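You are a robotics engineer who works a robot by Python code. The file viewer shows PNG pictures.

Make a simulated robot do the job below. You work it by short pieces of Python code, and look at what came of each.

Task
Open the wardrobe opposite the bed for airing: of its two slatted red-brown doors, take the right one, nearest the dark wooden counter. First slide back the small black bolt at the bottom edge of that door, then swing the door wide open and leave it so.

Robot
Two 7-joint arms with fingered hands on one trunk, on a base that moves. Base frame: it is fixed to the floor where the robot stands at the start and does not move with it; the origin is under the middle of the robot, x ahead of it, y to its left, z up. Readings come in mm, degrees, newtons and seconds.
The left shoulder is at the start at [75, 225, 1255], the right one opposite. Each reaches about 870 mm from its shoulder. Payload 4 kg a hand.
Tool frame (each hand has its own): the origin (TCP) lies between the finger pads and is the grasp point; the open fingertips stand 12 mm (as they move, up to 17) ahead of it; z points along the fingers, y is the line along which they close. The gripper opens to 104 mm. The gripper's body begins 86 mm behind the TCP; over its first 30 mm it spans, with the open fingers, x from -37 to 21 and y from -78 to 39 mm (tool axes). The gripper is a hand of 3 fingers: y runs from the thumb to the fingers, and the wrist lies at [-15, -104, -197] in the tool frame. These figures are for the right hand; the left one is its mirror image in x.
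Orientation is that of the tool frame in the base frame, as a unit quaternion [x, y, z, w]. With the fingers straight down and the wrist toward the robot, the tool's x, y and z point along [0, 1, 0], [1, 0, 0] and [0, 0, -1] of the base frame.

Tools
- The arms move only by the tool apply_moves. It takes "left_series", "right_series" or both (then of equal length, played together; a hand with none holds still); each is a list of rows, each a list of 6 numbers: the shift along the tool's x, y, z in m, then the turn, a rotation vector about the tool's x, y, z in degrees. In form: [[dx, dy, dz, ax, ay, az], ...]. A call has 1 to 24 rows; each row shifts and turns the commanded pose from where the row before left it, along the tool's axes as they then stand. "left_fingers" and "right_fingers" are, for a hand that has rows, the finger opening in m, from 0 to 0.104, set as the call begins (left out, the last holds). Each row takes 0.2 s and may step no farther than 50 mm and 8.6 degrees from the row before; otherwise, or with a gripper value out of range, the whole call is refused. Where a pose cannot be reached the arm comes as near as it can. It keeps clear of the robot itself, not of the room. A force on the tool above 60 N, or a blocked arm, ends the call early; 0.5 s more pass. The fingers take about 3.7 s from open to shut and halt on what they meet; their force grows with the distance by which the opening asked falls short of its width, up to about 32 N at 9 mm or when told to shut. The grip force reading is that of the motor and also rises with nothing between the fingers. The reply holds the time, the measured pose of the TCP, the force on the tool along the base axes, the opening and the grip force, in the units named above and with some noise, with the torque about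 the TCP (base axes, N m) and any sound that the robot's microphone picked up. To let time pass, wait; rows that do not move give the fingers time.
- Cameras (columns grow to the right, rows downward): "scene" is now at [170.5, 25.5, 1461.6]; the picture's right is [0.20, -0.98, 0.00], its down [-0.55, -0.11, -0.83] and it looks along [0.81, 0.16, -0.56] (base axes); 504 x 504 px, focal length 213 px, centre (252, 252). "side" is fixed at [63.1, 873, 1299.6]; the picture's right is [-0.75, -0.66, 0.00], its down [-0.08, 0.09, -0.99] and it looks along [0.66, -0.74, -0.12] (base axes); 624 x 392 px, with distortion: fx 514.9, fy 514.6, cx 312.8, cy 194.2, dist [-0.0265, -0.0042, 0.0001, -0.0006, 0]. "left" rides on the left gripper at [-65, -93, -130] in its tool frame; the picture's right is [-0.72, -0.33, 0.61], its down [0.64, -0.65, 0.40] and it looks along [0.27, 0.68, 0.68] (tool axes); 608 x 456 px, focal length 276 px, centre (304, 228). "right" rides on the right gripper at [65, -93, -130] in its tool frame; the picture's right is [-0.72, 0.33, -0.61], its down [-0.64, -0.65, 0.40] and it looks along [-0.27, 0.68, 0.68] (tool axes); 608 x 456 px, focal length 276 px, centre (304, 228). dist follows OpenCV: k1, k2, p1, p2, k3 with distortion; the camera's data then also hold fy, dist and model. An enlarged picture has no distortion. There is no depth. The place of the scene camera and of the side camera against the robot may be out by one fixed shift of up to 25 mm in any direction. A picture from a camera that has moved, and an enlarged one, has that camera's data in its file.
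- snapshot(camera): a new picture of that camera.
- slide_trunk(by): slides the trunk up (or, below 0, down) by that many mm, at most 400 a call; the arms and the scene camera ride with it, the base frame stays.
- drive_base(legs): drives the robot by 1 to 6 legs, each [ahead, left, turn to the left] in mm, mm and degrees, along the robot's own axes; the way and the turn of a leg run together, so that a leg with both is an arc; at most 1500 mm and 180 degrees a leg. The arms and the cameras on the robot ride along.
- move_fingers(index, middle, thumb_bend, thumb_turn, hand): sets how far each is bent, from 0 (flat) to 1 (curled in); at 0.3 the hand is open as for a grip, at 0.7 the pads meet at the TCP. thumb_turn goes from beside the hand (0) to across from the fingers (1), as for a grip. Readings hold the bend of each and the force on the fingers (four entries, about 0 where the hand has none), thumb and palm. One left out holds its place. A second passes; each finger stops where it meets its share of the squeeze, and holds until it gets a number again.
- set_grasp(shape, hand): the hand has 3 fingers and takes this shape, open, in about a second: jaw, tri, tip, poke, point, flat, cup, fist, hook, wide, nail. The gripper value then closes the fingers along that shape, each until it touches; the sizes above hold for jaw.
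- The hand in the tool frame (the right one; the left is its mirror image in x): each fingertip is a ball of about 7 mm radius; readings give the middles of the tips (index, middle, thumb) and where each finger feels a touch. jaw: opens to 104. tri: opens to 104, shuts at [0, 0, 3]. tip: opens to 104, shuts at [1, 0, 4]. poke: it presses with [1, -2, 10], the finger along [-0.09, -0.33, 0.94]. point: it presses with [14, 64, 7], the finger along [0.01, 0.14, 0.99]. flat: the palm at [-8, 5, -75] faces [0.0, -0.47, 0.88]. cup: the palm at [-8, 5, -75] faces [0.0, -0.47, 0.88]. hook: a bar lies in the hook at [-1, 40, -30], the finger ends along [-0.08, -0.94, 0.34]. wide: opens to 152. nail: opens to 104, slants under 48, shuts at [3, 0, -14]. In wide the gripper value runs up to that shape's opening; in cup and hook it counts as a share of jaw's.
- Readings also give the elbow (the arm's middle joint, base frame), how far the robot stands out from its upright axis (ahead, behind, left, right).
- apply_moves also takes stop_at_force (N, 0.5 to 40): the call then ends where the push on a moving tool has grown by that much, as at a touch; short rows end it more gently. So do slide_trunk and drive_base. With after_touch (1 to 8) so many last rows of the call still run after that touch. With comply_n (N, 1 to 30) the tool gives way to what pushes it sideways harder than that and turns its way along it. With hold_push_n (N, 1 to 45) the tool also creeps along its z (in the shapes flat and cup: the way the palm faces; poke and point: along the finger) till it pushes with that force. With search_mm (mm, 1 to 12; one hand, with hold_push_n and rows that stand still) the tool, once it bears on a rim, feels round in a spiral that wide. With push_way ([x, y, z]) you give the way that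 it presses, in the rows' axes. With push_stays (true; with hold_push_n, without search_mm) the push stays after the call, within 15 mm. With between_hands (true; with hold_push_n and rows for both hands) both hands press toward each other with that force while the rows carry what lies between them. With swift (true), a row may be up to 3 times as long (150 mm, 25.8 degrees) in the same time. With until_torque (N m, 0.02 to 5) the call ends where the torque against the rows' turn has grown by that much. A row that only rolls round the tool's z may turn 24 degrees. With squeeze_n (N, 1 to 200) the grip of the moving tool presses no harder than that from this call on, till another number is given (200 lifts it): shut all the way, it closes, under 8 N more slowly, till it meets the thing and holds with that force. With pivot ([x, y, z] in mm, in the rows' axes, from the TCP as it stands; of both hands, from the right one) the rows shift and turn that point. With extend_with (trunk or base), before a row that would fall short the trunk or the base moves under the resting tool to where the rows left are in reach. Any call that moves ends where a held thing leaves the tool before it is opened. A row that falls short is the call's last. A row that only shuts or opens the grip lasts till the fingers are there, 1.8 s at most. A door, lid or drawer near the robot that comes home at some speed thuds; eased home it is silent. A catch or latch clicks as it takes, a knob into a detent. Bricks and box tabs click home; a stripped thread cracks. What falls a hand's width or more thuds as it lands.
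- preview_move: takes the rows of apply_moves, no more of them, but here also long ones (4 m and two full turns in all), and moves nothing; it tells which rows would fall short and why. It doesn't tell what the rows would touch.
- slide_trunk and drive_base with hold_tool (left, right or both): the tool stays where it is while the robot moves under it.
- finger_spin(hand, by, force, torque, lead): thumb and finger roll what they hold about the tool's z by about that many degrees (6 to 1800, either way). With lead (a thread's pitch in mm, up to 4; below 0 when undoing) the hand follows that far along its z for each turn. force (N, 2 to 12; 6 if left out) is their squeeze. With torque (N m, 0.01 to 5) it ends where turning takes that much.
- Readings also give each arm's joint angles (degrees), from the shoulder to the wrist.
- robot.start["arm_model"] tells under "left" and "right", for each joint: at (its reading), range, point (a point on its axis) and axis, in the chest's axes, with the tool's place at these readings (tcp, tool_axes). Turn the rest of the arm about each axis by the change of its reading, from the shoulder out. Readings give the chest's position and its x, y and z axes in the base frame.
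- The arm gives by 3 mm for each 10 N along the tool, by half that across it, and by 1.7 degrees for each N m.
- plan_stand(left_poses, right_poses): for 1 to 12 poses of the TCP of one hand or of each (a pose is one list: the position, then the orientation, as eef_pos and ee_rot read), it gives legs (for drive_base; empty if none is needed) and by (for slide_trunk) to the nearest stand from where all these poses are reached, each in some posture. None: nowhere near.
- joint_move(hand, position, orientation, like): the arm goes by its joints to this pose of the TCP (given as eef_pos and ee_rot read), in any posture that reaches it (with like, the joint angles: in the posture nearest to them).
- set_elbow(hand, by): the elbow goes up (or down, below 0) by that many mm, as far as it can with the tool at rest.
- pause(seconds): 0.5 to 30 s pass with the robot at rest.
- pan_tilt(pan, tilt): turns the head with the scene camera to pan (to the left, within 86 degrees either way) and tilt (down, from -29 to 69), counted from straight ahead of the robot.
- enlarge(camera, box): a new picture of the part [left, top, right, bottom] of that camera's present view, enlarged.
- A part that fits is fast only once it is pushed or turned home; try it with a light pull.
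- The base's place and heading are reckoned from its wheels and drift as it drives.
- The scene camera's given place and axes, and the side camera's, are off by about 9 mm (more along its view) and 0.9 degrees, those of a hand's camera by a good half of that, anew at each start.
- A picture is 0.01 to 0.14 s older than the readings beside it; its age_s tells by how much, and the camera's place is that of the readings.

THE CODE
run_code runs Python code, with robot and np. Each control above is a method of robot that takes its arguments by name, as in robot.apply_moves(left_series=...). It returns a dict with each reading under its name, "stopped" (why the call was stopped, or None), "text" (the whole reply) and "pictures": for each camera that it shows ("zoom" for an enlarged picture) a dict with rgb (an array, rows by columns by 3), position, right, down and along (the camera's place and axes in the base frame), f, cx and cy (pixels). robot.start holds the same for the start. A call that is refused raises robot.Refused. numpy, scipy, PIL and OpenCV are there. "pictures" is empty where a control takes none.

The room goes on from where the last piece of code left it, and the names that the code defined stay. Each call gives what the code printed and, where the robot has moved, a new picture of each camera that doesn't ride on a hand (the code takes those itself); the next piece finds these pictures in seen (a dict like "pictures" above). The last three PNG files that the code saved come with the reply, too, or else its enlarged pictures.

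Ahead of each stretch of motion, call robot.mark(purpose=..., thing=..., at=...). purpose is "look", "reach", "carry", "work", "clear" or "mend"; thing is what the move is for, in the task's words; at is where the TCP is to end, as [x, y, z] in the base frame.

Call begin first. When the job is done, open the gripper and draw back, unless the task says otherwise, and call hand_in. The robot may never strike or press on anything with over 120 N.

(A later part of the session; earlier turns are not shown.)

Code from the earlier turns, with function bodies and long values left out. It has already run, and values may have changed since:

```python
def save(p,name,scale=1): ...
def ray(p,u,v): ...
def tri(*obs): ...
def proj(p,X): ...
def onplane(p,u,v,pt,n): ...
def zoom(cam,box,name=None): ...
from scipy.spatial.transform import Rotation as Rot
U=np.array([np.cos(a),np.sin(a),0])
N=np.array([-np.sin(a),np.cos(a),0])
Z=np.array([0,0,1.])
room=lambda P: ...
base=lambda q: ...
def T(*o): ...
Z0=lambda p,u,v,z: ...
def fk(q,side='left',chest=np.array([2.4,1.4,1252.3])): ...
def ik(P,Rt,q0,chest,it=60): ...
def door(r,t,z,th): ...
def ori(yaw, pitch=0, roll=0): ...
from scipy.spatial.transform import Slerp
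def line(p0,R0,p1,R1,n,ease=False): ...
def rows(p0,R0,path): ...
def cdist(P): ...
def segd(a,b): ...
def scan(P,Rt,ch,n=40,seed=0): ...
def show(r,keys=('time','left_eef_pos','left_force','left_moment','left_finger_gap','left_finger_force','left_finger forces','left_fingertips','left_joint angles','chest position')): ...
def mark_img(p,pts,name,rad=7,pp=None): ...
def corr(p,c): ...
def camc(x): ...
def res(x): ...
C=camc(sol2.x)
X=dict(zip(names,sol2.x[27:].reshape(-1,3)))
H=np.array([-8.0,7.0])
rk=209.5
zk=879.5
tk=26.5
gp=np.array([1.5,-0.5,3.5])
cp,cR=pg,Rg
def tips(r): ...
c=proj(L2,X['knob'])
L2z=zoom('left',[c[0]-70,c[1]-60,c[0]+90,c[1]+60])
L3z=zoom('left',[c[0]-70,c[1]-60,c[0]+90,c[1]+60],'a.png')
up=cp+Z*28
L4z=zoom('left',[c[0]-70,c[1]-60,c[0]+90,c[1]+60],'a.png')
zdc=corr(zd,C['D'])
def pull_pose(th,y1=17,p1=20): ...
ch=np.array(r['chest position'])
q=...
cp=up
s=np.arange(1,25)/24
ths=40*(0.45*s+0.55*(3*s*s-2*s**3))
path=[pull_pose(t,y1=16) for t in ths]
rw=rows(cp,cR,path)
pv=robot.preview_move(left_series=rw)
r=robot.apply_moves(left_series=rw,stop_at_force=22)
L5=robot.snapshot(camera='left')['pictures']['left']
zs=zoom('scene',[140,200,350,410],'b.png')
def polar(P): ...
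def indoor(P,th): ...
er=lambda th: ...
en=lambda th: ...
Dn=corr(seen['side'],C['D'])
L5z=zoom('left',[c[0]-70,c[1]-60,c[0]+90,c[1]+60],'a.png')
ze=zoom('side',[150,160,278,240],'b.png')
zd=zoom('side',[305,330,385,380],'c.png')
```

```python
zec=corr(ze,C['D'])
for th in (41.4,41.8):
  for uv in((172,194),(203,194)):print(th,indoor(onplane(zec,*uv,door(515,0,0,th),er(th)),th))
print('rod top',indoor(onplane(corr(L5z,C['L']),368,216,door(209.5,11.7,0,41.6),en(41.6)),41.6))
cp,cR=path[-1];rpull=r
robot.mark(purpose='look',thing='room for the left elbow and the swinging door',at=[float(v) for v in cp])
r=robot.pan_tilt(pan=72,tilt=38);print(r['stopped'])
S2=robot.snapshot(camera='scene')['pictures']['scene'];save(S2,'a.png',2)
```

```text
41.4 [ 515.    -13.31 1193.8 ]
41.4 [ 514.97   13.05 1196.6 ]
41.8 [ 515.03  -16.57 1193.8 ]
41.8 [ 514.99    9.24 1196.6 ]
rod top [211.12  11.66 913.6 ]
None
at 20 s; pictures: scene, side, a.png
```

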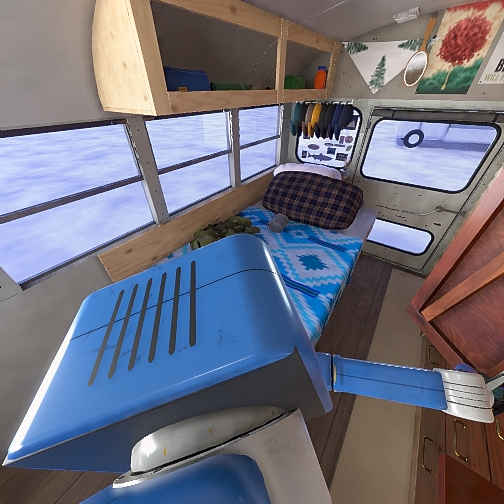

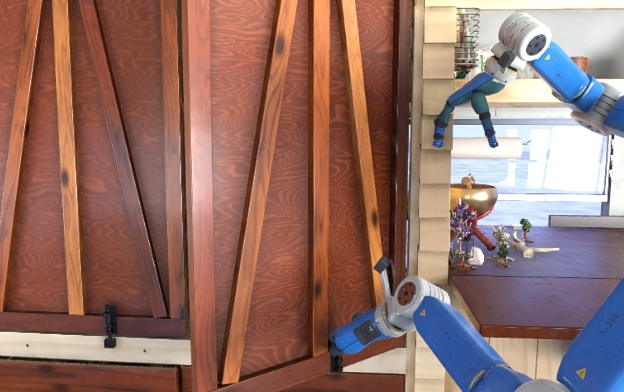

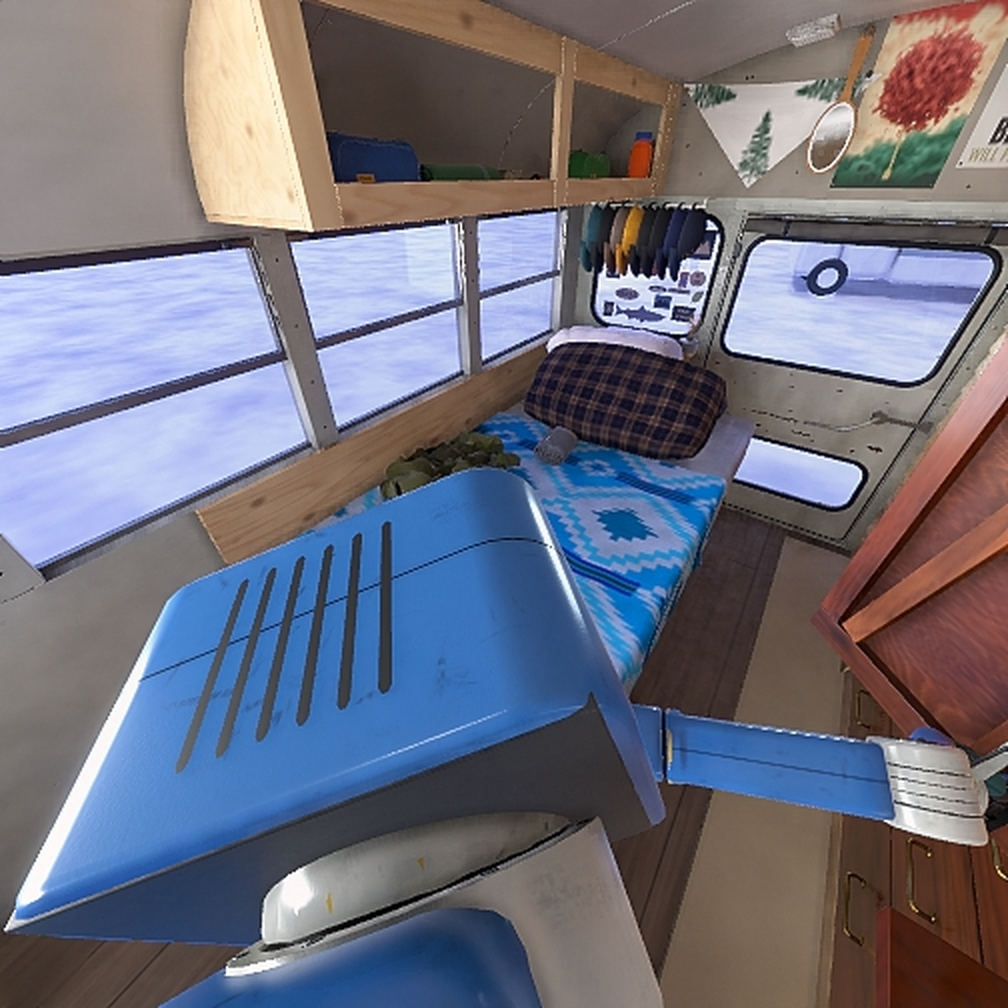

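```python
from scipy.interpolate import CubicSpline
th0=42.3
Re=ori(-8,20,0);ft=np.array([2.5,59,3.5])
tip_in=base([414,312,975]);p_in=tip_in-Re@ft
def handpts(g):
    y=g/2+7
    return np.array([[-6,y,3.5],[11,y,4],[0,-y,2],[-6,y+8,-12],[11,y+8,-12],[-8,max(y+3,45),-36],[14,max(y+6,48),-36],[0,-y+5,-18],[-65,-93,-130],[0,35,-80],[0,0,-75]])
def ddist(P,th):
    q=indoor(P,th);return np.hypot(max(q[0]-515,0),max(q[1],-26-q[1],0))
way=[cp,cp+en(th0)*42+er(th0)*14+Z*8,door(330,100,945,th0),base([315,412,975]),p_in+N*52+U*2,p_in]
dd=np.r_[0,np.cumsum(np.linalg.norm(np.diff(way,axis=0),axis=1))];cs=CubicSpline(dd,way,bc_type='natural')
sl=Slerp([0,1],Rot.from_matrix([cR,Re]));s=np.arange(1,23)/22;s=0.3*s+0.7*(3*s*s-2*s**3)
path2=[(cs(dd[-1]*k),sl(min(1,k/0.8)).as_matrix()) for k in s]
q=rpull['left_joint angles']
for i,(p,R) in enumerate(path2):
    q,e,pts=ik(p,R,q,ch);g=min(104,34+28*0.2*(i+1))
    print(i,room(p).round(),q.round(),'hand-door',round(min(ddist(p+R@h,th0) for h in handpts(g))-7),'counter',segd(pts[3],pts[5]).round())
def swing_pose(th):
    s=(th-th0)/(95-th0);yaw=-8+8*s;R=ori(yaw,20-15*s,0)
    rel=np.radians(yaw-th);yv=np.array([np.cos(rel),np.sin(rel)]);zv=np.array([np.sin(rel),-np.cos(rel)])
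    tp=np.array([515,-26])+7*yv+24*zv
    if yaw-th<-90:tp[1]=-33
    return door(tp[0],tp[1],975,th)-R@ft,R
print(room(swing_pose(th0)[0]),room(p_in))
for th in np.linspace(th0,96,10):
    p,R=swing_pose(th);q,e,pts=ik(p,R,q,ch)
    print(round(th),room(p).round(),q.round(),'el',pts[3].round(),'wr',pts[5].round(),[round(ddist(p+R@h,th)-7) for h in handpts(104)],round(min(ddist(pts[3]+(pts[5]-pts[3])*k,th) for k in np.linspace(0,1,9))))
print(robot.preview_move(left_series=rows(cp,cR,path2[1::2]+[swing_pose(t) for t in np.linspace(th0,96,10)]+[(swing_pose(96)[0]+N*100+U*30,swing_pose(96)[1])]))['text'])
```

```text
0 [133. 172. 909.] [ 19.  21. -26.  96.  -4. -58. 145.] hand-door 9 counter 92.0
1 [127. 182. 911.] [ 17.  22. -26.  99.  -4. -57. 144.] hand-door 19 counter 93.0
2 [121. 196. 914.] [ 15.  24. -27. 102.  -3. -56. 143.] hand-door 31 counter 95.0
3 [118. 211. 918.] [ 13.  27. -26. 105.  -2. -55. 142.] hand-door 43 counter 102.0
4 [120. 228. 922.] [ 11.  31. -26. 107.  -0. -52. 140.] hand-door 52 counter 118.0
5 [128. 247. 928.] [  9.  35. -25. 109.   2. -48. 138.] hand-door 59 counter 141.0
6 [141. 268. 935.] [  8.  40. -24. 109.   6. -44. 136.] hand-door 62 counter 170.0
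7 [158. 290. 941.] [  7.  45. -23. 108.  10. -38. 134.] hand-door 64 counter 204.0
8 [178. 315. 948.] [  7.  51. -22. 106.  15. -31. 132.] hand-door 65 counter 242.0
9 [198. 341. 954.] [  7.  58. -23. 103.  20. -23. 130.] hand-door 68 counter 281.0
10 [218. 366. 959.] [  8.  64. -26.  99.  25. -14. 128.] hand-door 69 counter 321.0
11 [240. 388. 964.] [ 11.  70. -32.  94.  29.  -4. 127.] hand-door 67 counter 358.0
12 [261. 404. 968.] [ 17.  74. -40.  88.  32.   5. 127.] hand-door 62 counter 392.0
13 [283. 414. 971.] [ 25.  76. -50.  81.  31.  13. 129.] hand-door 53 counter 420.0
14 [306. 414. 974.] [ 32.  75. -58.  72.  28.  20. 133.] hand-door 44 counter 439.0
15 [328. 406. 976.] [ 38.  71. -63.  63.  24.  26. 136.] hand-door 35 counter 444.0
16 [347. 392. 978.] [ 43.  67. -67.  55.  21.  29. 139.] hand-door 33 counter 436.0
17 [358. 375. 979.] [ 47.  64. -69.  50.  20.  30. 141.] hand-door 30 counter 425.0
18 [361. 358. 979.] [ 48.  62. -70.  48.  19.  29. 142.] hand-door 23 counter 414.0
19 [360. 343. 979.] [ 49.  60. -70.  48.  19.  28. 142.] hand-door 21 counter 406.0
20 [358. 331. 979.] [ 50.  60. -70.  49.  19.  26. 142.] hand-door 21 counter 399.0
21 [356. 323. 979.] [ 50.  59. -70.  49.  19.  25. 142.] hand-door 24 counter 395.0
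[335.91 320.25 978.55] [355.91 322.62 978.55]
42 [336. 320. 979.] [ 47.  62. -66.  58.  20.  20. 138.] el [ 274.  465. 1168.] wr [ 565.  479. 1032.] [16, 12, 37, 12, 9, 7, 14, 46, 129, 30, 38] 204
48 [300. 359. 978.] [ 34.  69. -55.  72.  25.  17. 130.] el [ 220.  496. 1163.] wr [ 511.  487. 1026.] [14, 11, 45, 12, 9, 7, 14, 52, 133, 33, 39] 206
54 [260. 394. 978.] [ 19.  72. -42.  83.  30.  14. 122.] el [ 165.  515. 1155.] wr [ 455.  489. 1020.] [12, 10, 52, 12, 9, 8, 15, 57, 135, 36, 41] 208
60 [217. 425. 978.] [  3.  73. -28.  93.  34.  13. 114.] el [ 109.  523. 1147.] wr [ 400.  486. 1014.] [10, 9, 58, 11, 9, 8, 15, 62, 137, 39, 42] 210
66 [170. 450. 978.] [-12.  71. -16. 102.  36.  12. 108.] el [  54.  522. 1138.] wr [ 345.  477. 1009.] [8, 7, 64, 11, 9, 9, 14, 66, 139, 42, 44] 212
72 [122. 471. 978.] [-25.  66.  -7. 110.  37.  12. 103.] el [   1.  511. 1131.] wr [ 291.  462. 1003.] [6, 5, 69, 10, 9, 9, 14, 69, 141, 45, 46] 214
78 [ 71. 487. 978.] [-36.  61.  -2. 117.  36.  13.  99.] el [ -50.  493. 1127.] wr [239. 441. 997.] [4, 4, 73, 9, 9, 10, 14, 71, 144, 47, 48] 216
84 [ 19. 497. 978.] [-45.  56.   0. 123.  34.  15.  95.] el [ -97.  469. 1127.] wr [189. 416. 991.] [2, 2, 76, 9, 9, 10, 14, 72, 146, 50, 51] 218
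90 [-34. 502. 978.] [-52.  50.  -1. 128.  32.  18.  92.] el [-138.  441. 1132.] wr [142. 385. 985.] [0, 0, 78, 8, 8, 10, 14, 73, 149, 52, 53] 220
96 [-85. 501. 978.] [-58.  45.  -4. 132.  28.  22.  88.] el [-171.  413. 1140.] wr [100. 351. 979.] [0, 0, 77, 9, 10, 12, 16, 71, 151, 53, 55] 221
every row is in reach
left fingertips at the last pose, as now bent (base frame): [[271.0, 355.0, 988.0], [276.0, 358.0, 968.0], [264.0, 352.0, 980.0]]
at 20 s; pictures: scene, side
```

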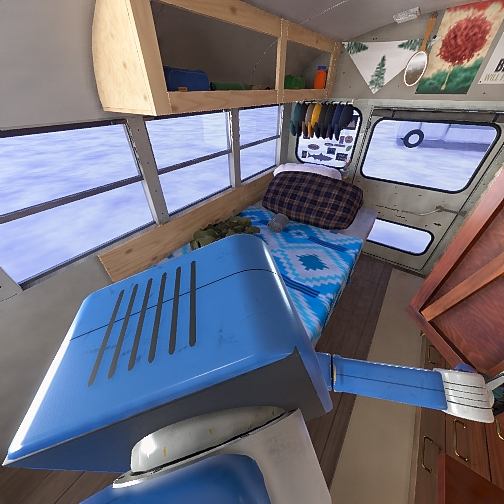

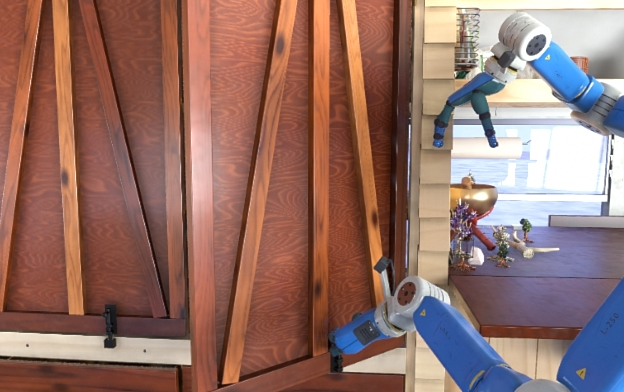

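```python
robot.mark(purpose='clear',thing='let go of the bolt knob',at=[float(v) for v in cp])
r=robot.apply_moves(left_series=[[0]*6],left_fingers=0.032);show(r)
print([indoor(t,th0) for t in tips(r)])
L6z=zoom('left',[c[0]-70,c[1]-60,c[0]+90,c[1]+60],'a.png')
ze2=zoom('side',[150,160,278,240],'b.png')
zd=zoom('side',[305,330,385,380],'c.png')
```

```text
stopped: None
time 22.4
left_eef_pos [681.5, 116.7, 911.3]
left_force [-0.8, 0.4, 0.5]
left_moment [0.02, 0.0, 0.03]
left_finger_gap 32.3
left_finger_force 0.1
left_finger forces [0.0, 0.1, 0.0, 0.1, 0.0, 0.1]
left_fingertips [[-6.1, 23.2, 4.6], [11.0, 24.2, 2.9], [0.1, -24.1, 3.6]]
left_joint angles [20.3, 19.4, -26.2, 95.2, -3.9, -58.9, 145.0]
chest position [3.0, -0.1, 1253.5]
room tcp [135.93 163.63 911.3 ] wrist [   1.18  302.16 1023.11] elbow [-122.14  596.63  978.8 ] forearm-counter 93 F(u,n,z) [-0.4  0.8  0.5]
[array([231.21,   7.45, 901.83]), array([226.12,  17.39, 888.73]), array([190.62,  20.76, 923.08])]
at 22 s; pictures: scene, side, a.png, b.png, c.png
```

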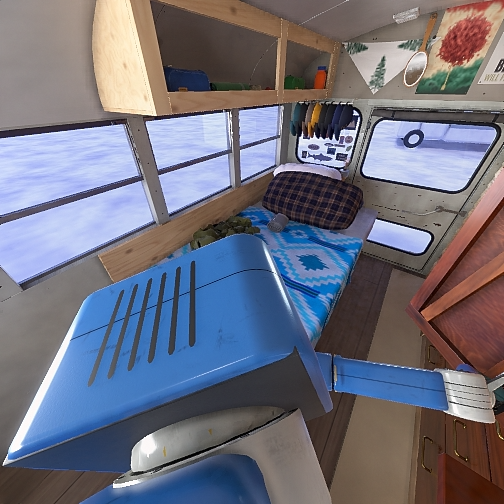

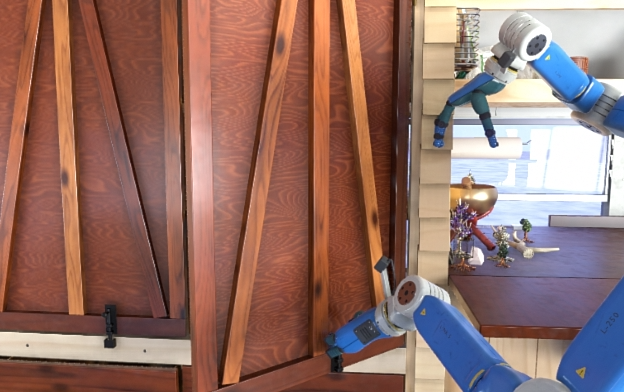

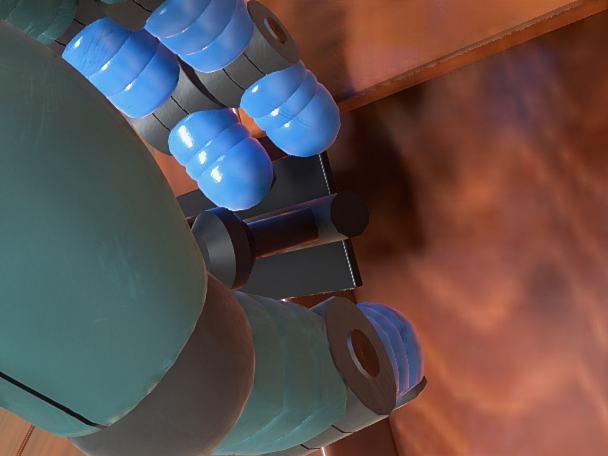

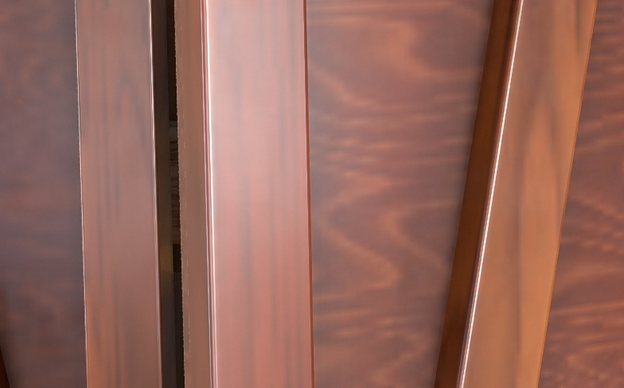

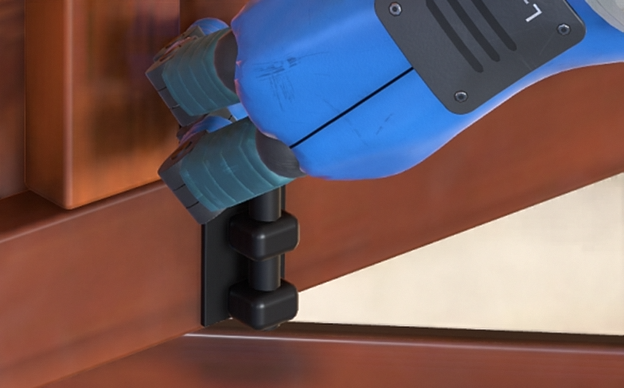

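```python
th0=42.8
tip_in=base([410,314,975]);p_in=tip_in-Re@ft
way=[cp,cp+en(th0)*42+er(th0)*12+Z*7,door(330,100,945,th0),base([311,414,975]),p_in+N*52+U*2,p_in]
dd=np.r_[0,np.cumsum(np.linalg.norm(np.diff(way,axis=0),axis=1))];cs=CubicSpline(dd,way,bc_type='natural')
path2=[(cs(dd[-1]*k),sl(min(1,k/0.8)).as_matrix()) for k in s];rw=rows(cp,cR,path2)
pv=robot.preview_move(left_series=rw);assert 'every row is in reach' in pv['text'],pv['text']
robot.mark(purpose='reach',thing='free edge of the right wardrobe door',at=[float(v) for v in p_in])
r=robot.apply_moves(left_series=rw,left_fingers=0.104);show(r);cp,cR=path2[-1]
print([indoor(t,th0) for t in tips(r)])
L7=robot.snapshot(camera='left')['pictures']['left']
mark_img(L7,[door(515,0,zz,th0) for zz in (820.3,900,975,1050)],'a.png',rad=2,pp=corr(L7,C['L']))
zd=zoom('side',[305,330,385,380],'c.png')
zq=zoom('side',[120,270,312,390],'b.png')
```

```text
stopped: None
time 27.8
left_eef_pos [757.6, 373.4, 980.8]
left_force [-0.7, 0.1, 0.4]
left_moment [0.04, 0.01, 0.04]
left_finger_gap 101.6
left_finger_force 0.1
left_finger forces [0.0, 0.0, 0.1, 0.0, 0.0, 0.1]
left_fingertips [[-6.8, 58.2, 3.3], [11.4, 58.7, 4.2], [0.9, -59.0, 1.4]]
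left_joint angles [48.1, 61.2, -66.7, 54.2, 17.2, 22.4, 141.6]
chest position [3.2, 0.5, 1253.4]
room tcp [350.37 323.95 980.8 ] wrist [ 273.88  526.92 1033.72] elbow [  22.81  682.65 1167.2 ] forearm-counter 402 F(u,n,z) [-0.5  0.5  0.4]
[array([510.85, -59.47, 986.17]), array([515.34, -56.5 , 968.76]), array([440.25,  34.17, 979.37])]
a.png [181.96 378.74] 2.242452475704284
a.png [209.12 328.64] 2.659502598120571
a.png [245.87 260.88] 3.223686590771312
a.png [302.4  156.62] 4.091694142027794
at 28 s; pictures: scene, side, a.png, c.png, b.png
```

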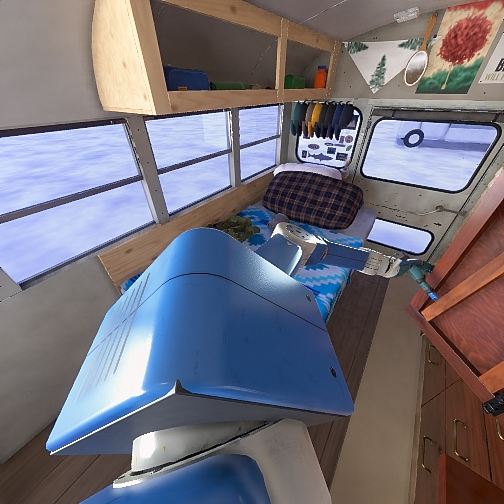

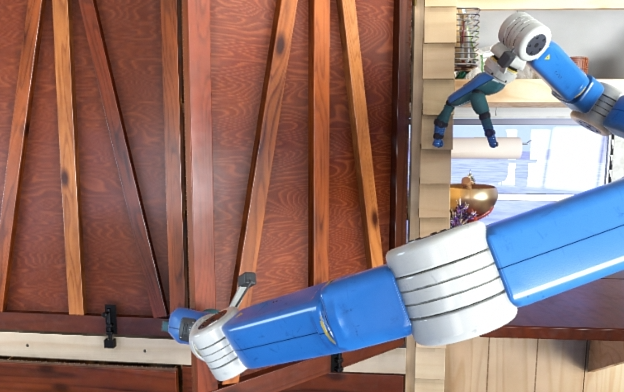

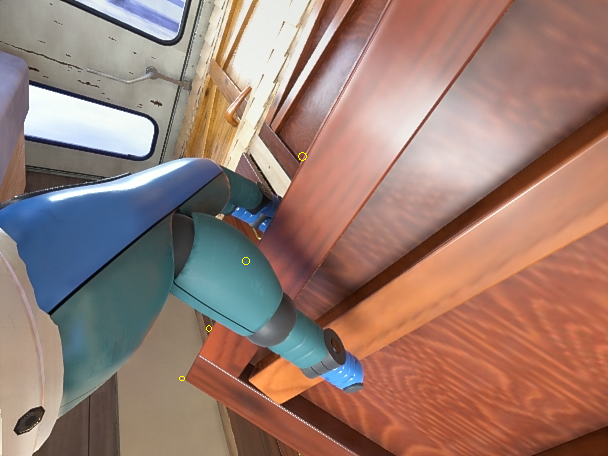

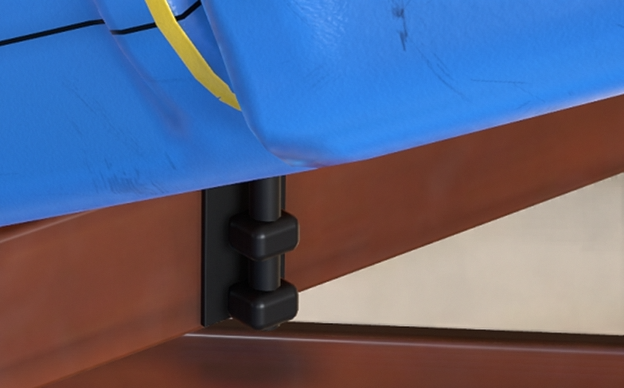

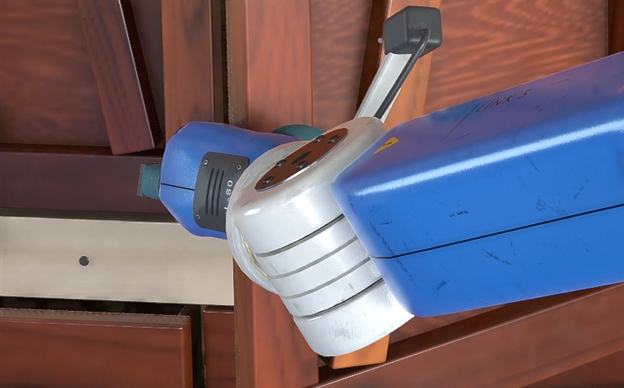

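```python
def ikR(P,Rt,q0,chest):
    q=np.array(q0,float)
    for _ in range(40):
        p,R,pts,axs=fk(q,'right',chest)
        e=np.r_[(P-p)/300,Rot.from_matrix(Rt@R.T).as_rotvec()]
        J=np.array([np.r_[np.cross(axs[i],p-pts[i])/300,axs[i]] for i in range(7)]).T
        q+=np.degrees(J.T@np.linalg.solve(J@J.T+1e-3*np.eye(6),e))
    return q,pts
pR=np.array(r['right_eef_pos']);RR=Rot.from_quat(r['right_ee_rot']).as_matrix()
for dv in(0*U,-U*70,-U*70+N*40,-U*60+N*40-Z*40,-U*70+N*50-Z*60):
    q,pts=ikR(pR+dv,RR,r['right_joint angles'],ch);print(dv.round(),q.round(),room(pts[3]).round(),pts[5].round())
    print(robot.preview_move(right_series=rows(pR,RR,line(pR,RR,pR+dv,RR,4)))['text'][:60])
print(r['head pan, tilt'],seen['scene']['position'])
```

```text
[0. 0. 0.] [  93.   55.  -50.  111. -104.  101. -109.] [-424.  -44. 1357.] [ 428.  -96. 1480.]
every row is in reach
right fingertips at the last pose, as 
[-56. -42.  -0.] [  89.   65.  -44.  123.  -98.  103. -106.] [-480.  -60. 1357.] [ 372. -138. 1480.]
every row is in reach
right fingertips at the last pose, as 
[-80. -10.   0.] [ 93.  60. -45. 125. -96. 106. -99.] [-451.  -51. 1365.] [ 348. -106. 1480.]
every row is in reach
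right fingertips at the last pose, as 
[-72.  -4. -40.] [  89.   59.  -48.  128. -102.  104.  -97.] [-447.  -55. 1345.] [ 356. -100. 1440.]
every row is in reach
right fingertips at the last pose, as 
[-86.  -2. -60.] [  87.   59.  -49.  132. -103.  104.  -93.] [-447.  -57. 1338.] [ 342.  -98. 1420.]
every row is in reach
right fingertips at the last pose, as 
[72.0, 38.1] [  90.1  112.  1453. ]
at 28 s; pictures: scene, side
```

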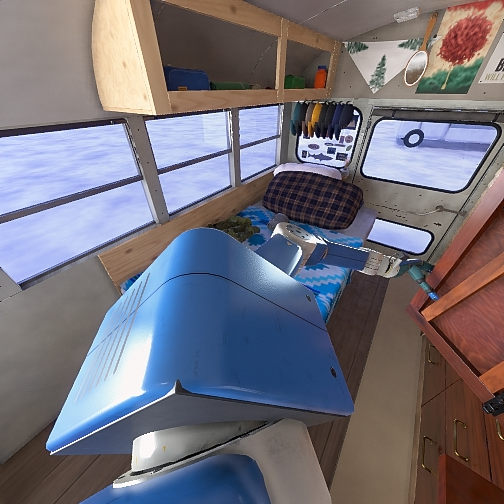

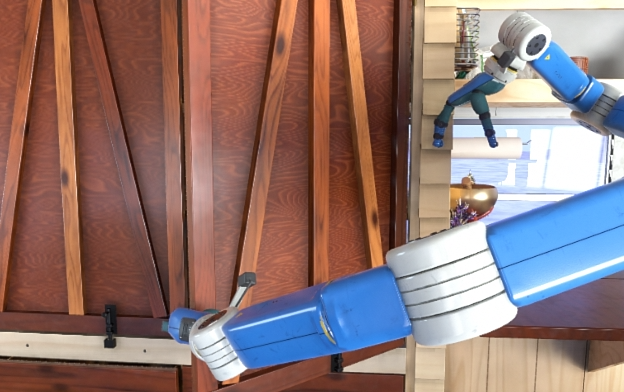

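```python
def swing_pose(th):
    s=(th-41)/(95-41);yaw=-8+8*s;R=ori(yaw,20-15*s,0)
    rel=np.radians(yaw-th);yv=np.array([np.cos(rel),np.sin(rel)]);zv=np.array([np.sin(rel),-np.cos(rel)])
    tp=np.array([512,-26])+7*yv+25*zv
    if yaw-th<-90:tp[1]=-33
    return door(tp[0],tp[1],975,th)-R@ft,R
s=np.arange(1,25)/24;se=0.4*s+0.6*(3*s*s-2*s**3);ths=41+(74-41)*se
off=cp-swing_pose(41)[0];print(off)
path3=[(swing_pose(t)[0]+off*max(0,1-(t-41)/3),swing_pose(t)[1]) for t in ths];rw=rows(cp,cR,path3)
rr=rows(pR,RR,line(pR,RR,pR-U*70+N*30,RR,24,ease=True))
pv=robot.preview_move(left_series=rw,right_series=rr);assert 'every row is in reach' in pv['text'],pv['text']
robot.mark(purpose='work',thing='swing the right wardrobe door wide open',at=[float(v) for v in swing_pose(95)[0]])
r=robot.apply_moves(left_series=rw,right_series=rr);show(r);cp,cR=path3[-1];print(r['right_elbow'],r['right_force'])
print([indoor(t,74) for t in tips(r)])
L8=robot.snapshot(camera='left')['pictures']['left']
mark_img(L8,[door(511,0,zz,74) for zz in (820.3,900,975,1050)],'a.png',rad=2,pp=corr(L8,C['L']))
```

```text
[-0.95 19.81  0.  ]
stopped: None
time 33.7
left_eef_pos [469.4, 346.6, 981.4]
left_force [-0.2, 0.6, 0.1]
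left_moment [0.01, 0.01, 0.02]
left_finger_gap 101.0
left_finger_force 0.0
left_finger forces [0.1, 0.0, 0.0, 0.0, 0.0, 0.0]
left_fingertips [[-5.7, 58.9, 1.6], [11.4, 58.7, 4.2], [-0.4, -60.1, 1.7]]
left_joint angles [-29.0, 62.4, -2.9, 113.9, 29.2, 10.4, 107.7]
chest position [1.3, 0.6, 1253.1]
room tcp [103.29 474.72 981.4 ] wrist [  10.85  676.78 1003.21] elbow [-198.19  892.81 1120.9 ] forearm-counter 385 F(u,n,z) [0.2 0.6 0.1]
[310.4, -420.1, 1386.6] [-1.1, -0.4, -0.5]
[array([490.59, -36.09, 986.95]), array([491.2 , -35.82, 969.67]), array([465.41,  80.2 , 981.21])]
a.png [164.25 362.48] 2.2608194166515774
a.png [205.12 309.19] 2.5885688970900387
a.png [256.11 242.7 ] 2.9974870550174995
a.png [326.24 151.27] 3.559837188883484
at 34 s; pictures: scene, side, a.png
```

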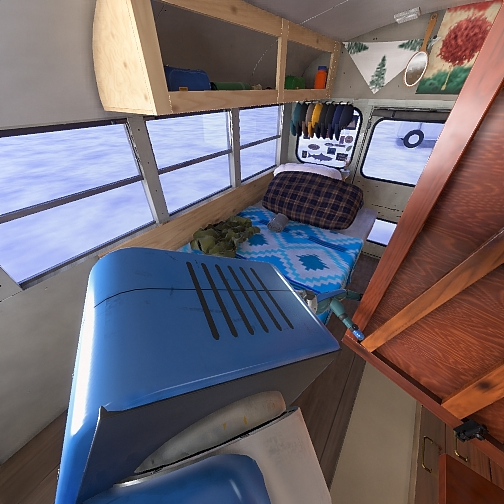

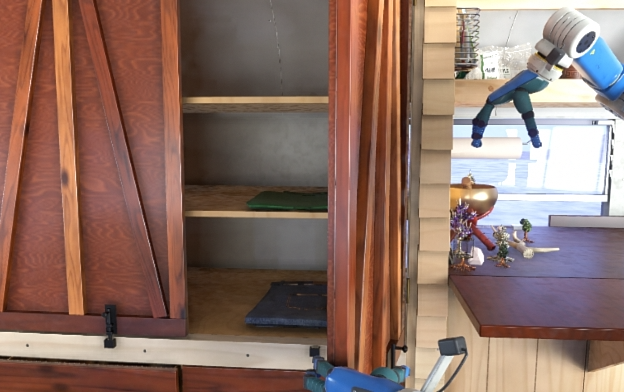

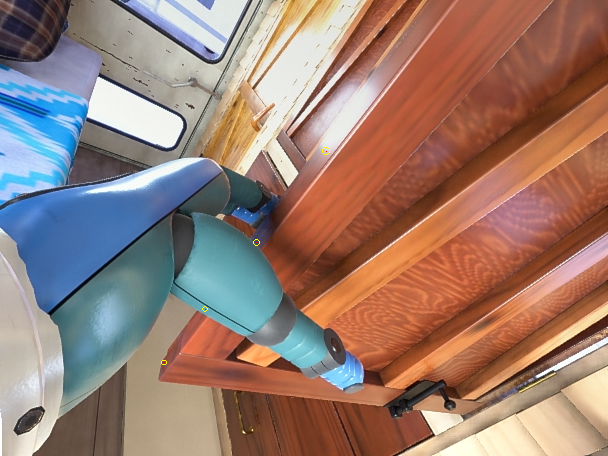

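```python
s=np.arange(1,25)/24;ths=74+(96-74)*(s*0.7+0.3*np.sin(s*np.pi/2))
path4=[swing_pose(t) for t in ths];rw=rows(cp,cR,path4)
pv=robot.preview_move(left_series=rw);assert 'every row is in reach' in pv['text'],pv['text']
robot.mark(purpose='work',thing='swing the right wardrobe door wide open',at=[float(v) for v in path4[-1][0]])
r=robot.apply_moves(left_series=rw,stop_at_force=7);show(r);print(r['text'][:200]);print(path4[-1][0])
print([indoor(t,96) for t in tips(r)])
L9=robot.snapshot(camera='left')['pictures']['left']
mark_img(L9,[door(511,0,zz,96) for zz in (820.3,900,975,1050)],'a.png',rad=2,pp=corr(L9,C['L']))
```

```text
stopped: stopped in row 13 (left hand): the force on the tool changed by as much as was asked; the commanded pose now lies on the row's line, as far along as the tool got
time 38.9
left_eef_pos [371.7, 301.7, 980.7]
left_force [2.4, 1.5, -0.1]
left_moment [0.0, 0.06, -0.07]
left_finger_gap 101.0
left_finger_force 0.0
left_finger forces [3.2, 0.0, 0.1, 0.0, 0.0, 0.0]
left_fingertips [[-5.7, 58.0, 2.6], [11.4, 58.7, 4.2], [-0.4, -60.6, 2.1]]
left_joint angles [-47.1, 50.0, 1.9, 126.5, 22.2, 13.1, 103.2]
chest position [2.5, 1.9, 1253.9]
room tcp [ -1.87 497.11 980.7 ] wrist [-101.03  696.85  991.82] elbow [-308.42  909.25 1116.  ] forearm-counter 390 F(u,n,z) [ 2.82 -0.23 -0.1 ]
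left_touch [[-7.7, 45.5, -20.0], None, None]
time: 38.9
left_eef_pos: [371.7, 301.7, 980.7]
left_ee_rot: [0.345, 0.668, -0.303, 0.585]
left_force: [2.4, 1.5, -0.1]
left_moment: [0.0, 0.06, -0.07]
left_finger_gap: 101.0
left_finger_force: 0.0
lef
[304.9  252.17 977.78]
[array([ 476.03, -114.42,  985.94]), array([ 476.59, -115.18,  968.78]), array([492.47,   3.04, 980.89])]
a.png [164.21 492.3 ] 3.0076748017077843
a.png [228.27 443.47] 3.560794448278411
a.png [314.58 377.68] 4.305977368691204
a.png [446.57 277.07] 5.445602192313483
at 39 s; pictures: scene, side, a.png
```

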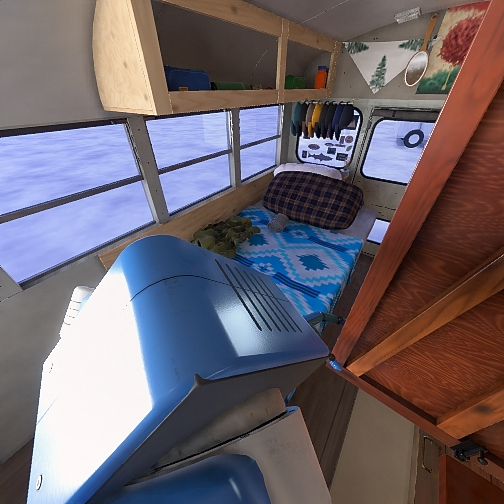

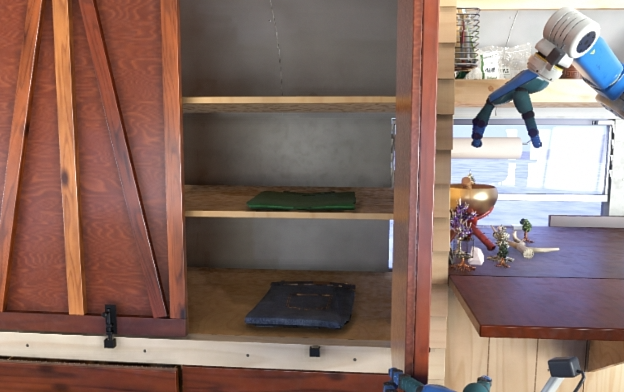

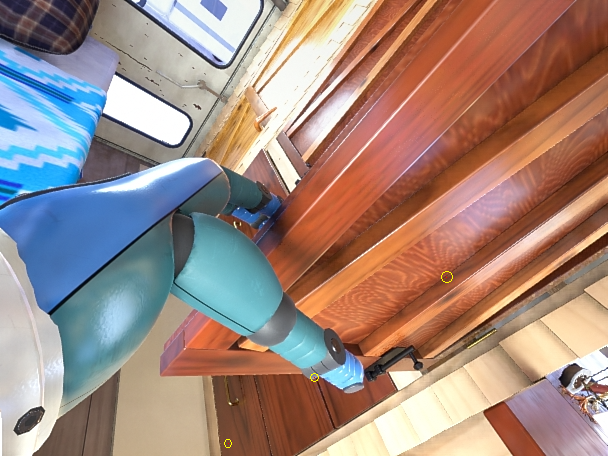

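```python
rstop=r;print(r['text'])
for nm,p,uv in(('43',L7,(185,377)),('74',L8,(160,379)),('now',L9,(160,375))):print(nm,polar(onplane(corr(p,C['L']),*uv,[0,0,820.3],Z)))
best=min(np.arange(80,92,.05),key=lambda t:np.linalg.norm((swing_pose(t)[0]-r['left_eef_pos'])[:2]));print(best,ths[11:14])
za=zoom('left',[130,300,250,390]);mark_img(za,[door(511,0,zz,87) for zz in (820.3,863)]+[door(511,-26,820.3,87)],'a.png',rad=1,pp=corr(za,C['L']))
zb=zoom('left',[350,270,560,428],'b.png')
zc=zoom('side',[340,0,520,380],'c.png')
```

```text
time: 38.9
left_eef_pos: [371.7, 301.7, 980.7]
left_ee_rot: [0.345, 0.668, -0.303, 0.585]
left_force: [2.4, 1.5, -0.1]
left_moment: [0.0, 0.06, -0.07]
left_finger_gap: 101.0
left_finger_force: 0.0
left_shape: jaw
left_bend: [0.32, 0.3, 0.3, 0.97]
left_finger forces: [3.2, 0.0, 0.1, 0.0, 0.0, 0.0]
left_fingertips: [[-5.7, 58.0, 2.6], [11.4, 58.7, 4.2], [-0.4, -60.6, 2.1]]
left_touch: [[-7.7, 45.5, -20.0], -, -]
left_joint angles: [-47.1, 50.0, 1.9, 126.5, 22.2, 13.1, 103.2]
left_elbow: [-120.4, 448.9, 1116.0]
right_eef_pos: [455.0, -100.0, 1282.3]
right_ee_rot: [0.706, 0.708, -0.002, 0.0]
right_force: [0.2, -0.5, -0.3]
right_moment: [0.02, 0.0, 0.0]
right_finger_gap: 103.7
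right_finger_force: 0.0
right_shape: jaw
right_bend: [0.3, 0.3, 0.3, 0.97]
right_finger forces: [0.0, 0.0, 0.1, 0.0, 0.0, 0.1]
right_fingertips: [[5.8, 58.5, 3.0], [-10.9, 59.6, 3.4], [0.1, -59.1, 1.9]]
right_joint angles: [97.4, 66.9, -51.5, 125.7, -93.3, 99.5, -100.4]
right_elbow: [310.8, -423.8, 1389.2]
left joints allow a turn about the tool's z of: [360.0, -60.0]
trunk travel left (down, up): [-670.0, 270.0]
robot x, y, heading: [-0.4, -0.5, 0.2]
stands out: [532.0, 342.0, 526.0, 490.0]
chest position: [2.5, 1.9, 1253.9]
chest axes: [[1.0, 0.0001, -0.0014], [-0.0001, 1.0, -0.0017], [0.0014, 0.0017, 1.0]]
head pan, tilt: [72.0, 38.1]
stopped in row 13 (left hand): the force on the tool changed by as much as was asked; the commanded pose now lies on the row's line, as far along as the tool got
43 [513.76  42.52 820.3 ]
74 [511.19  75.61 820.3 ]
now [511.68  87.38 820.3 ]
86.34999999999964 [86.37 87.3  88.22]
a.png [157.45 359.65] 5.939509812655693
a.png [278.78 223.68] 6.351630735513038
a.png [165.33 215.11] 5.514621979159803
at 39 s; pictures: a.png, b.png, c.png
```

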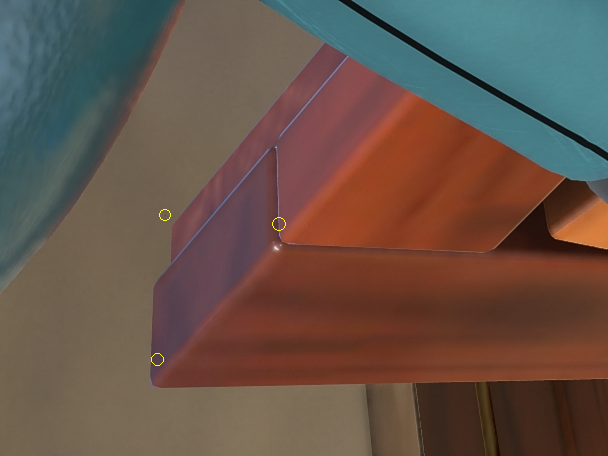

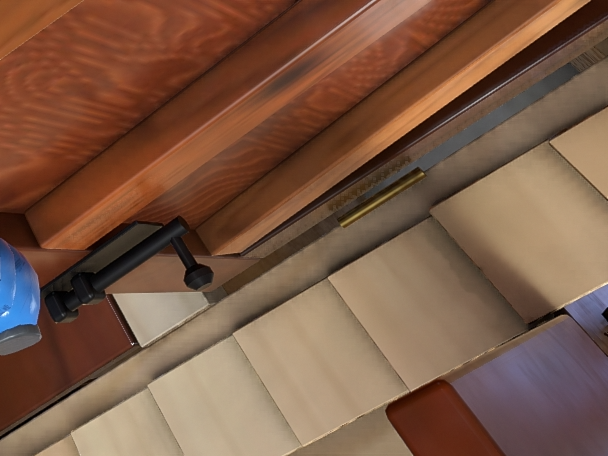

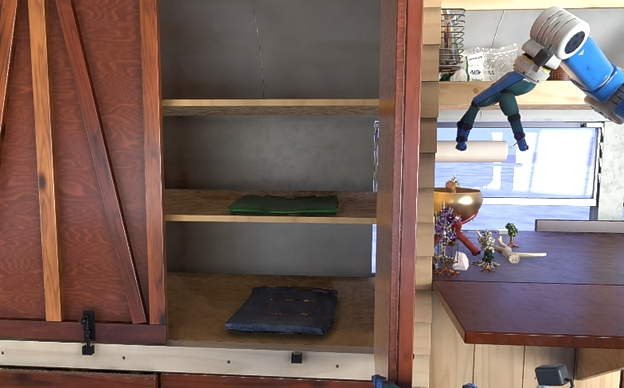

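```python
zac=corr(za,C['L']);zbc=corr(zb,C['L'])
A_=room(onplane(zac,156,387,[0,0,820.3],Z));B_=room(onplane(zac,605,379,[0,0,820.3],Z));C_=room(onplane(zbc,200,291,[0,0,820.3],Z));D_=room(onplane(zbc,115,293,[0,0,820.3],Z))
print(A_,B_,C_,D_)
d0=room(X['doorbl'])-room(X['doorbr']);a0=np.degrees(np.arctan2(d0[1],d0[0]))
for Q in(B_,C_,D_):print(np.degrees(np.arctan2(*(A_-Q)[1::-1]))-a0)
```

```text
[ 14.23 517.54 820.3 ] [ 11.17 427.77 820.3 ] [ -1.03  24.75 820.3 ] [  2.44 139.17 820.3 ]
87.92272645115492
88.10218063053345
88.09119657596096
at 39 s; pictures: none, as the robot has not moved
```

```python
cp=np.array(r['left_eef_pos']);cR=Rot.from_quat(r['left_ee_rot']).as_matrix()
path5=[(cp+U*a_+N*b_,cR) for a_,b_ in[(4,1),(9,6),(14,16),(18,31),(22,49),(26,68),(29,86),(32,100),(34,110),(35,115)]]
rw=rows(cp,cR,path5);pv=robot.preview_move(left_series=rw);assert 'every row is in reach' in pv['text'],pv['text']
robot.mark(purpose='clear',thing='right wardrobe door',at=[float(v) for v in path5[-1][0]])
r=robot.apply_moves(left_series=rw);show(r)
L10=robot.snapshot(camera='left')['pictures']['left']
mark_img(L10,[base(A_)],'a.png',rad=2,pp=corr(L10,C['L']))
k=proj(L10,door(209,15,880,88));zb=zoom('left',[k[0]-52,k[1]-39,k[0]+52,k[1]+39],'b.png')
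zbc=corr(zb,C['L'])
```

```text
stopped: None
time 41.5
left_eef_pos [329.8, 415.7, 981.7]
left_force [-0.7, 0.6, 0.1]
left_moment [0.01, 0.01, 0.02]
left_finger_gap 102.3
left_finger_force 0.0
left_finger forces [0.1, 0.0, 0.0, 0.1, 0.1, 0.1]
left_fingertips [[-6.1, 59.0, 3.3], [11.4, 58.7, 4.2], [0.1, -60.0, 1.6]]
left_joint angles [-57.6, 61.9, 9.9, 112.7, 25.5, 34.1, 112.4]
chest position [1.1, 1.2, 1253.2]
room tcp [ 32.67 613.55 981.7 ] wrist [-66.61 813.24 992.48] elbow [-286.36  936.84 1190.6 ] forearm-counter 507 F(u,n,z) [-0.2  0.9  0.1]
a.png [274.75 404.68] 1.9444054688100225
at 41 s; pictures: scene, side, a.png, b.png
```

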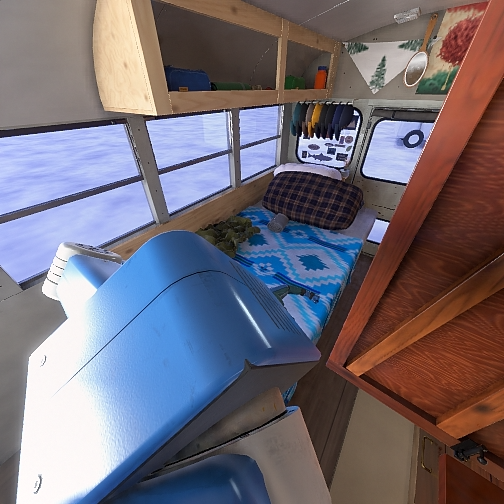

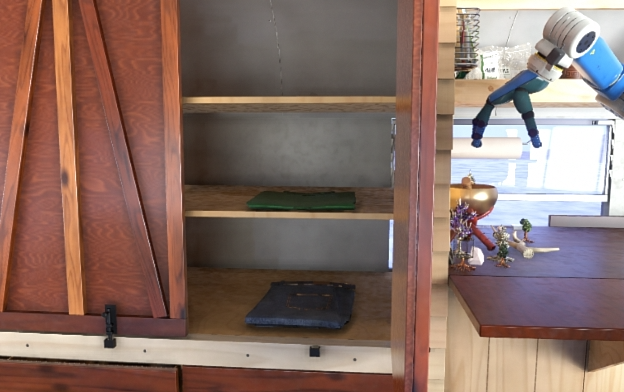

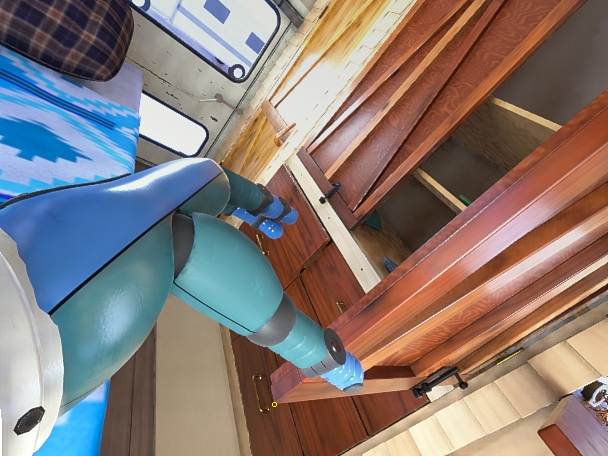

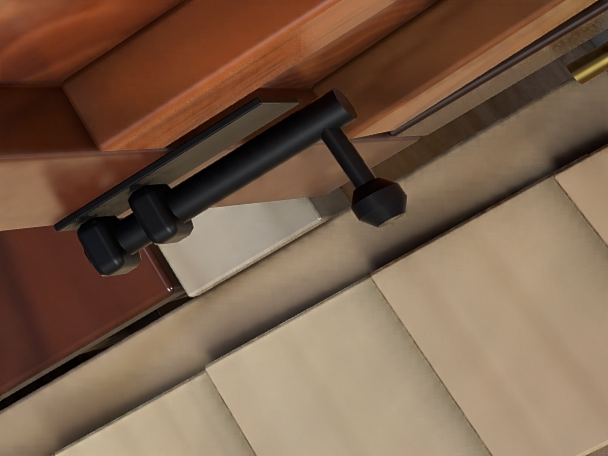

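Request:
hand_in()

```text
Handed in.
```

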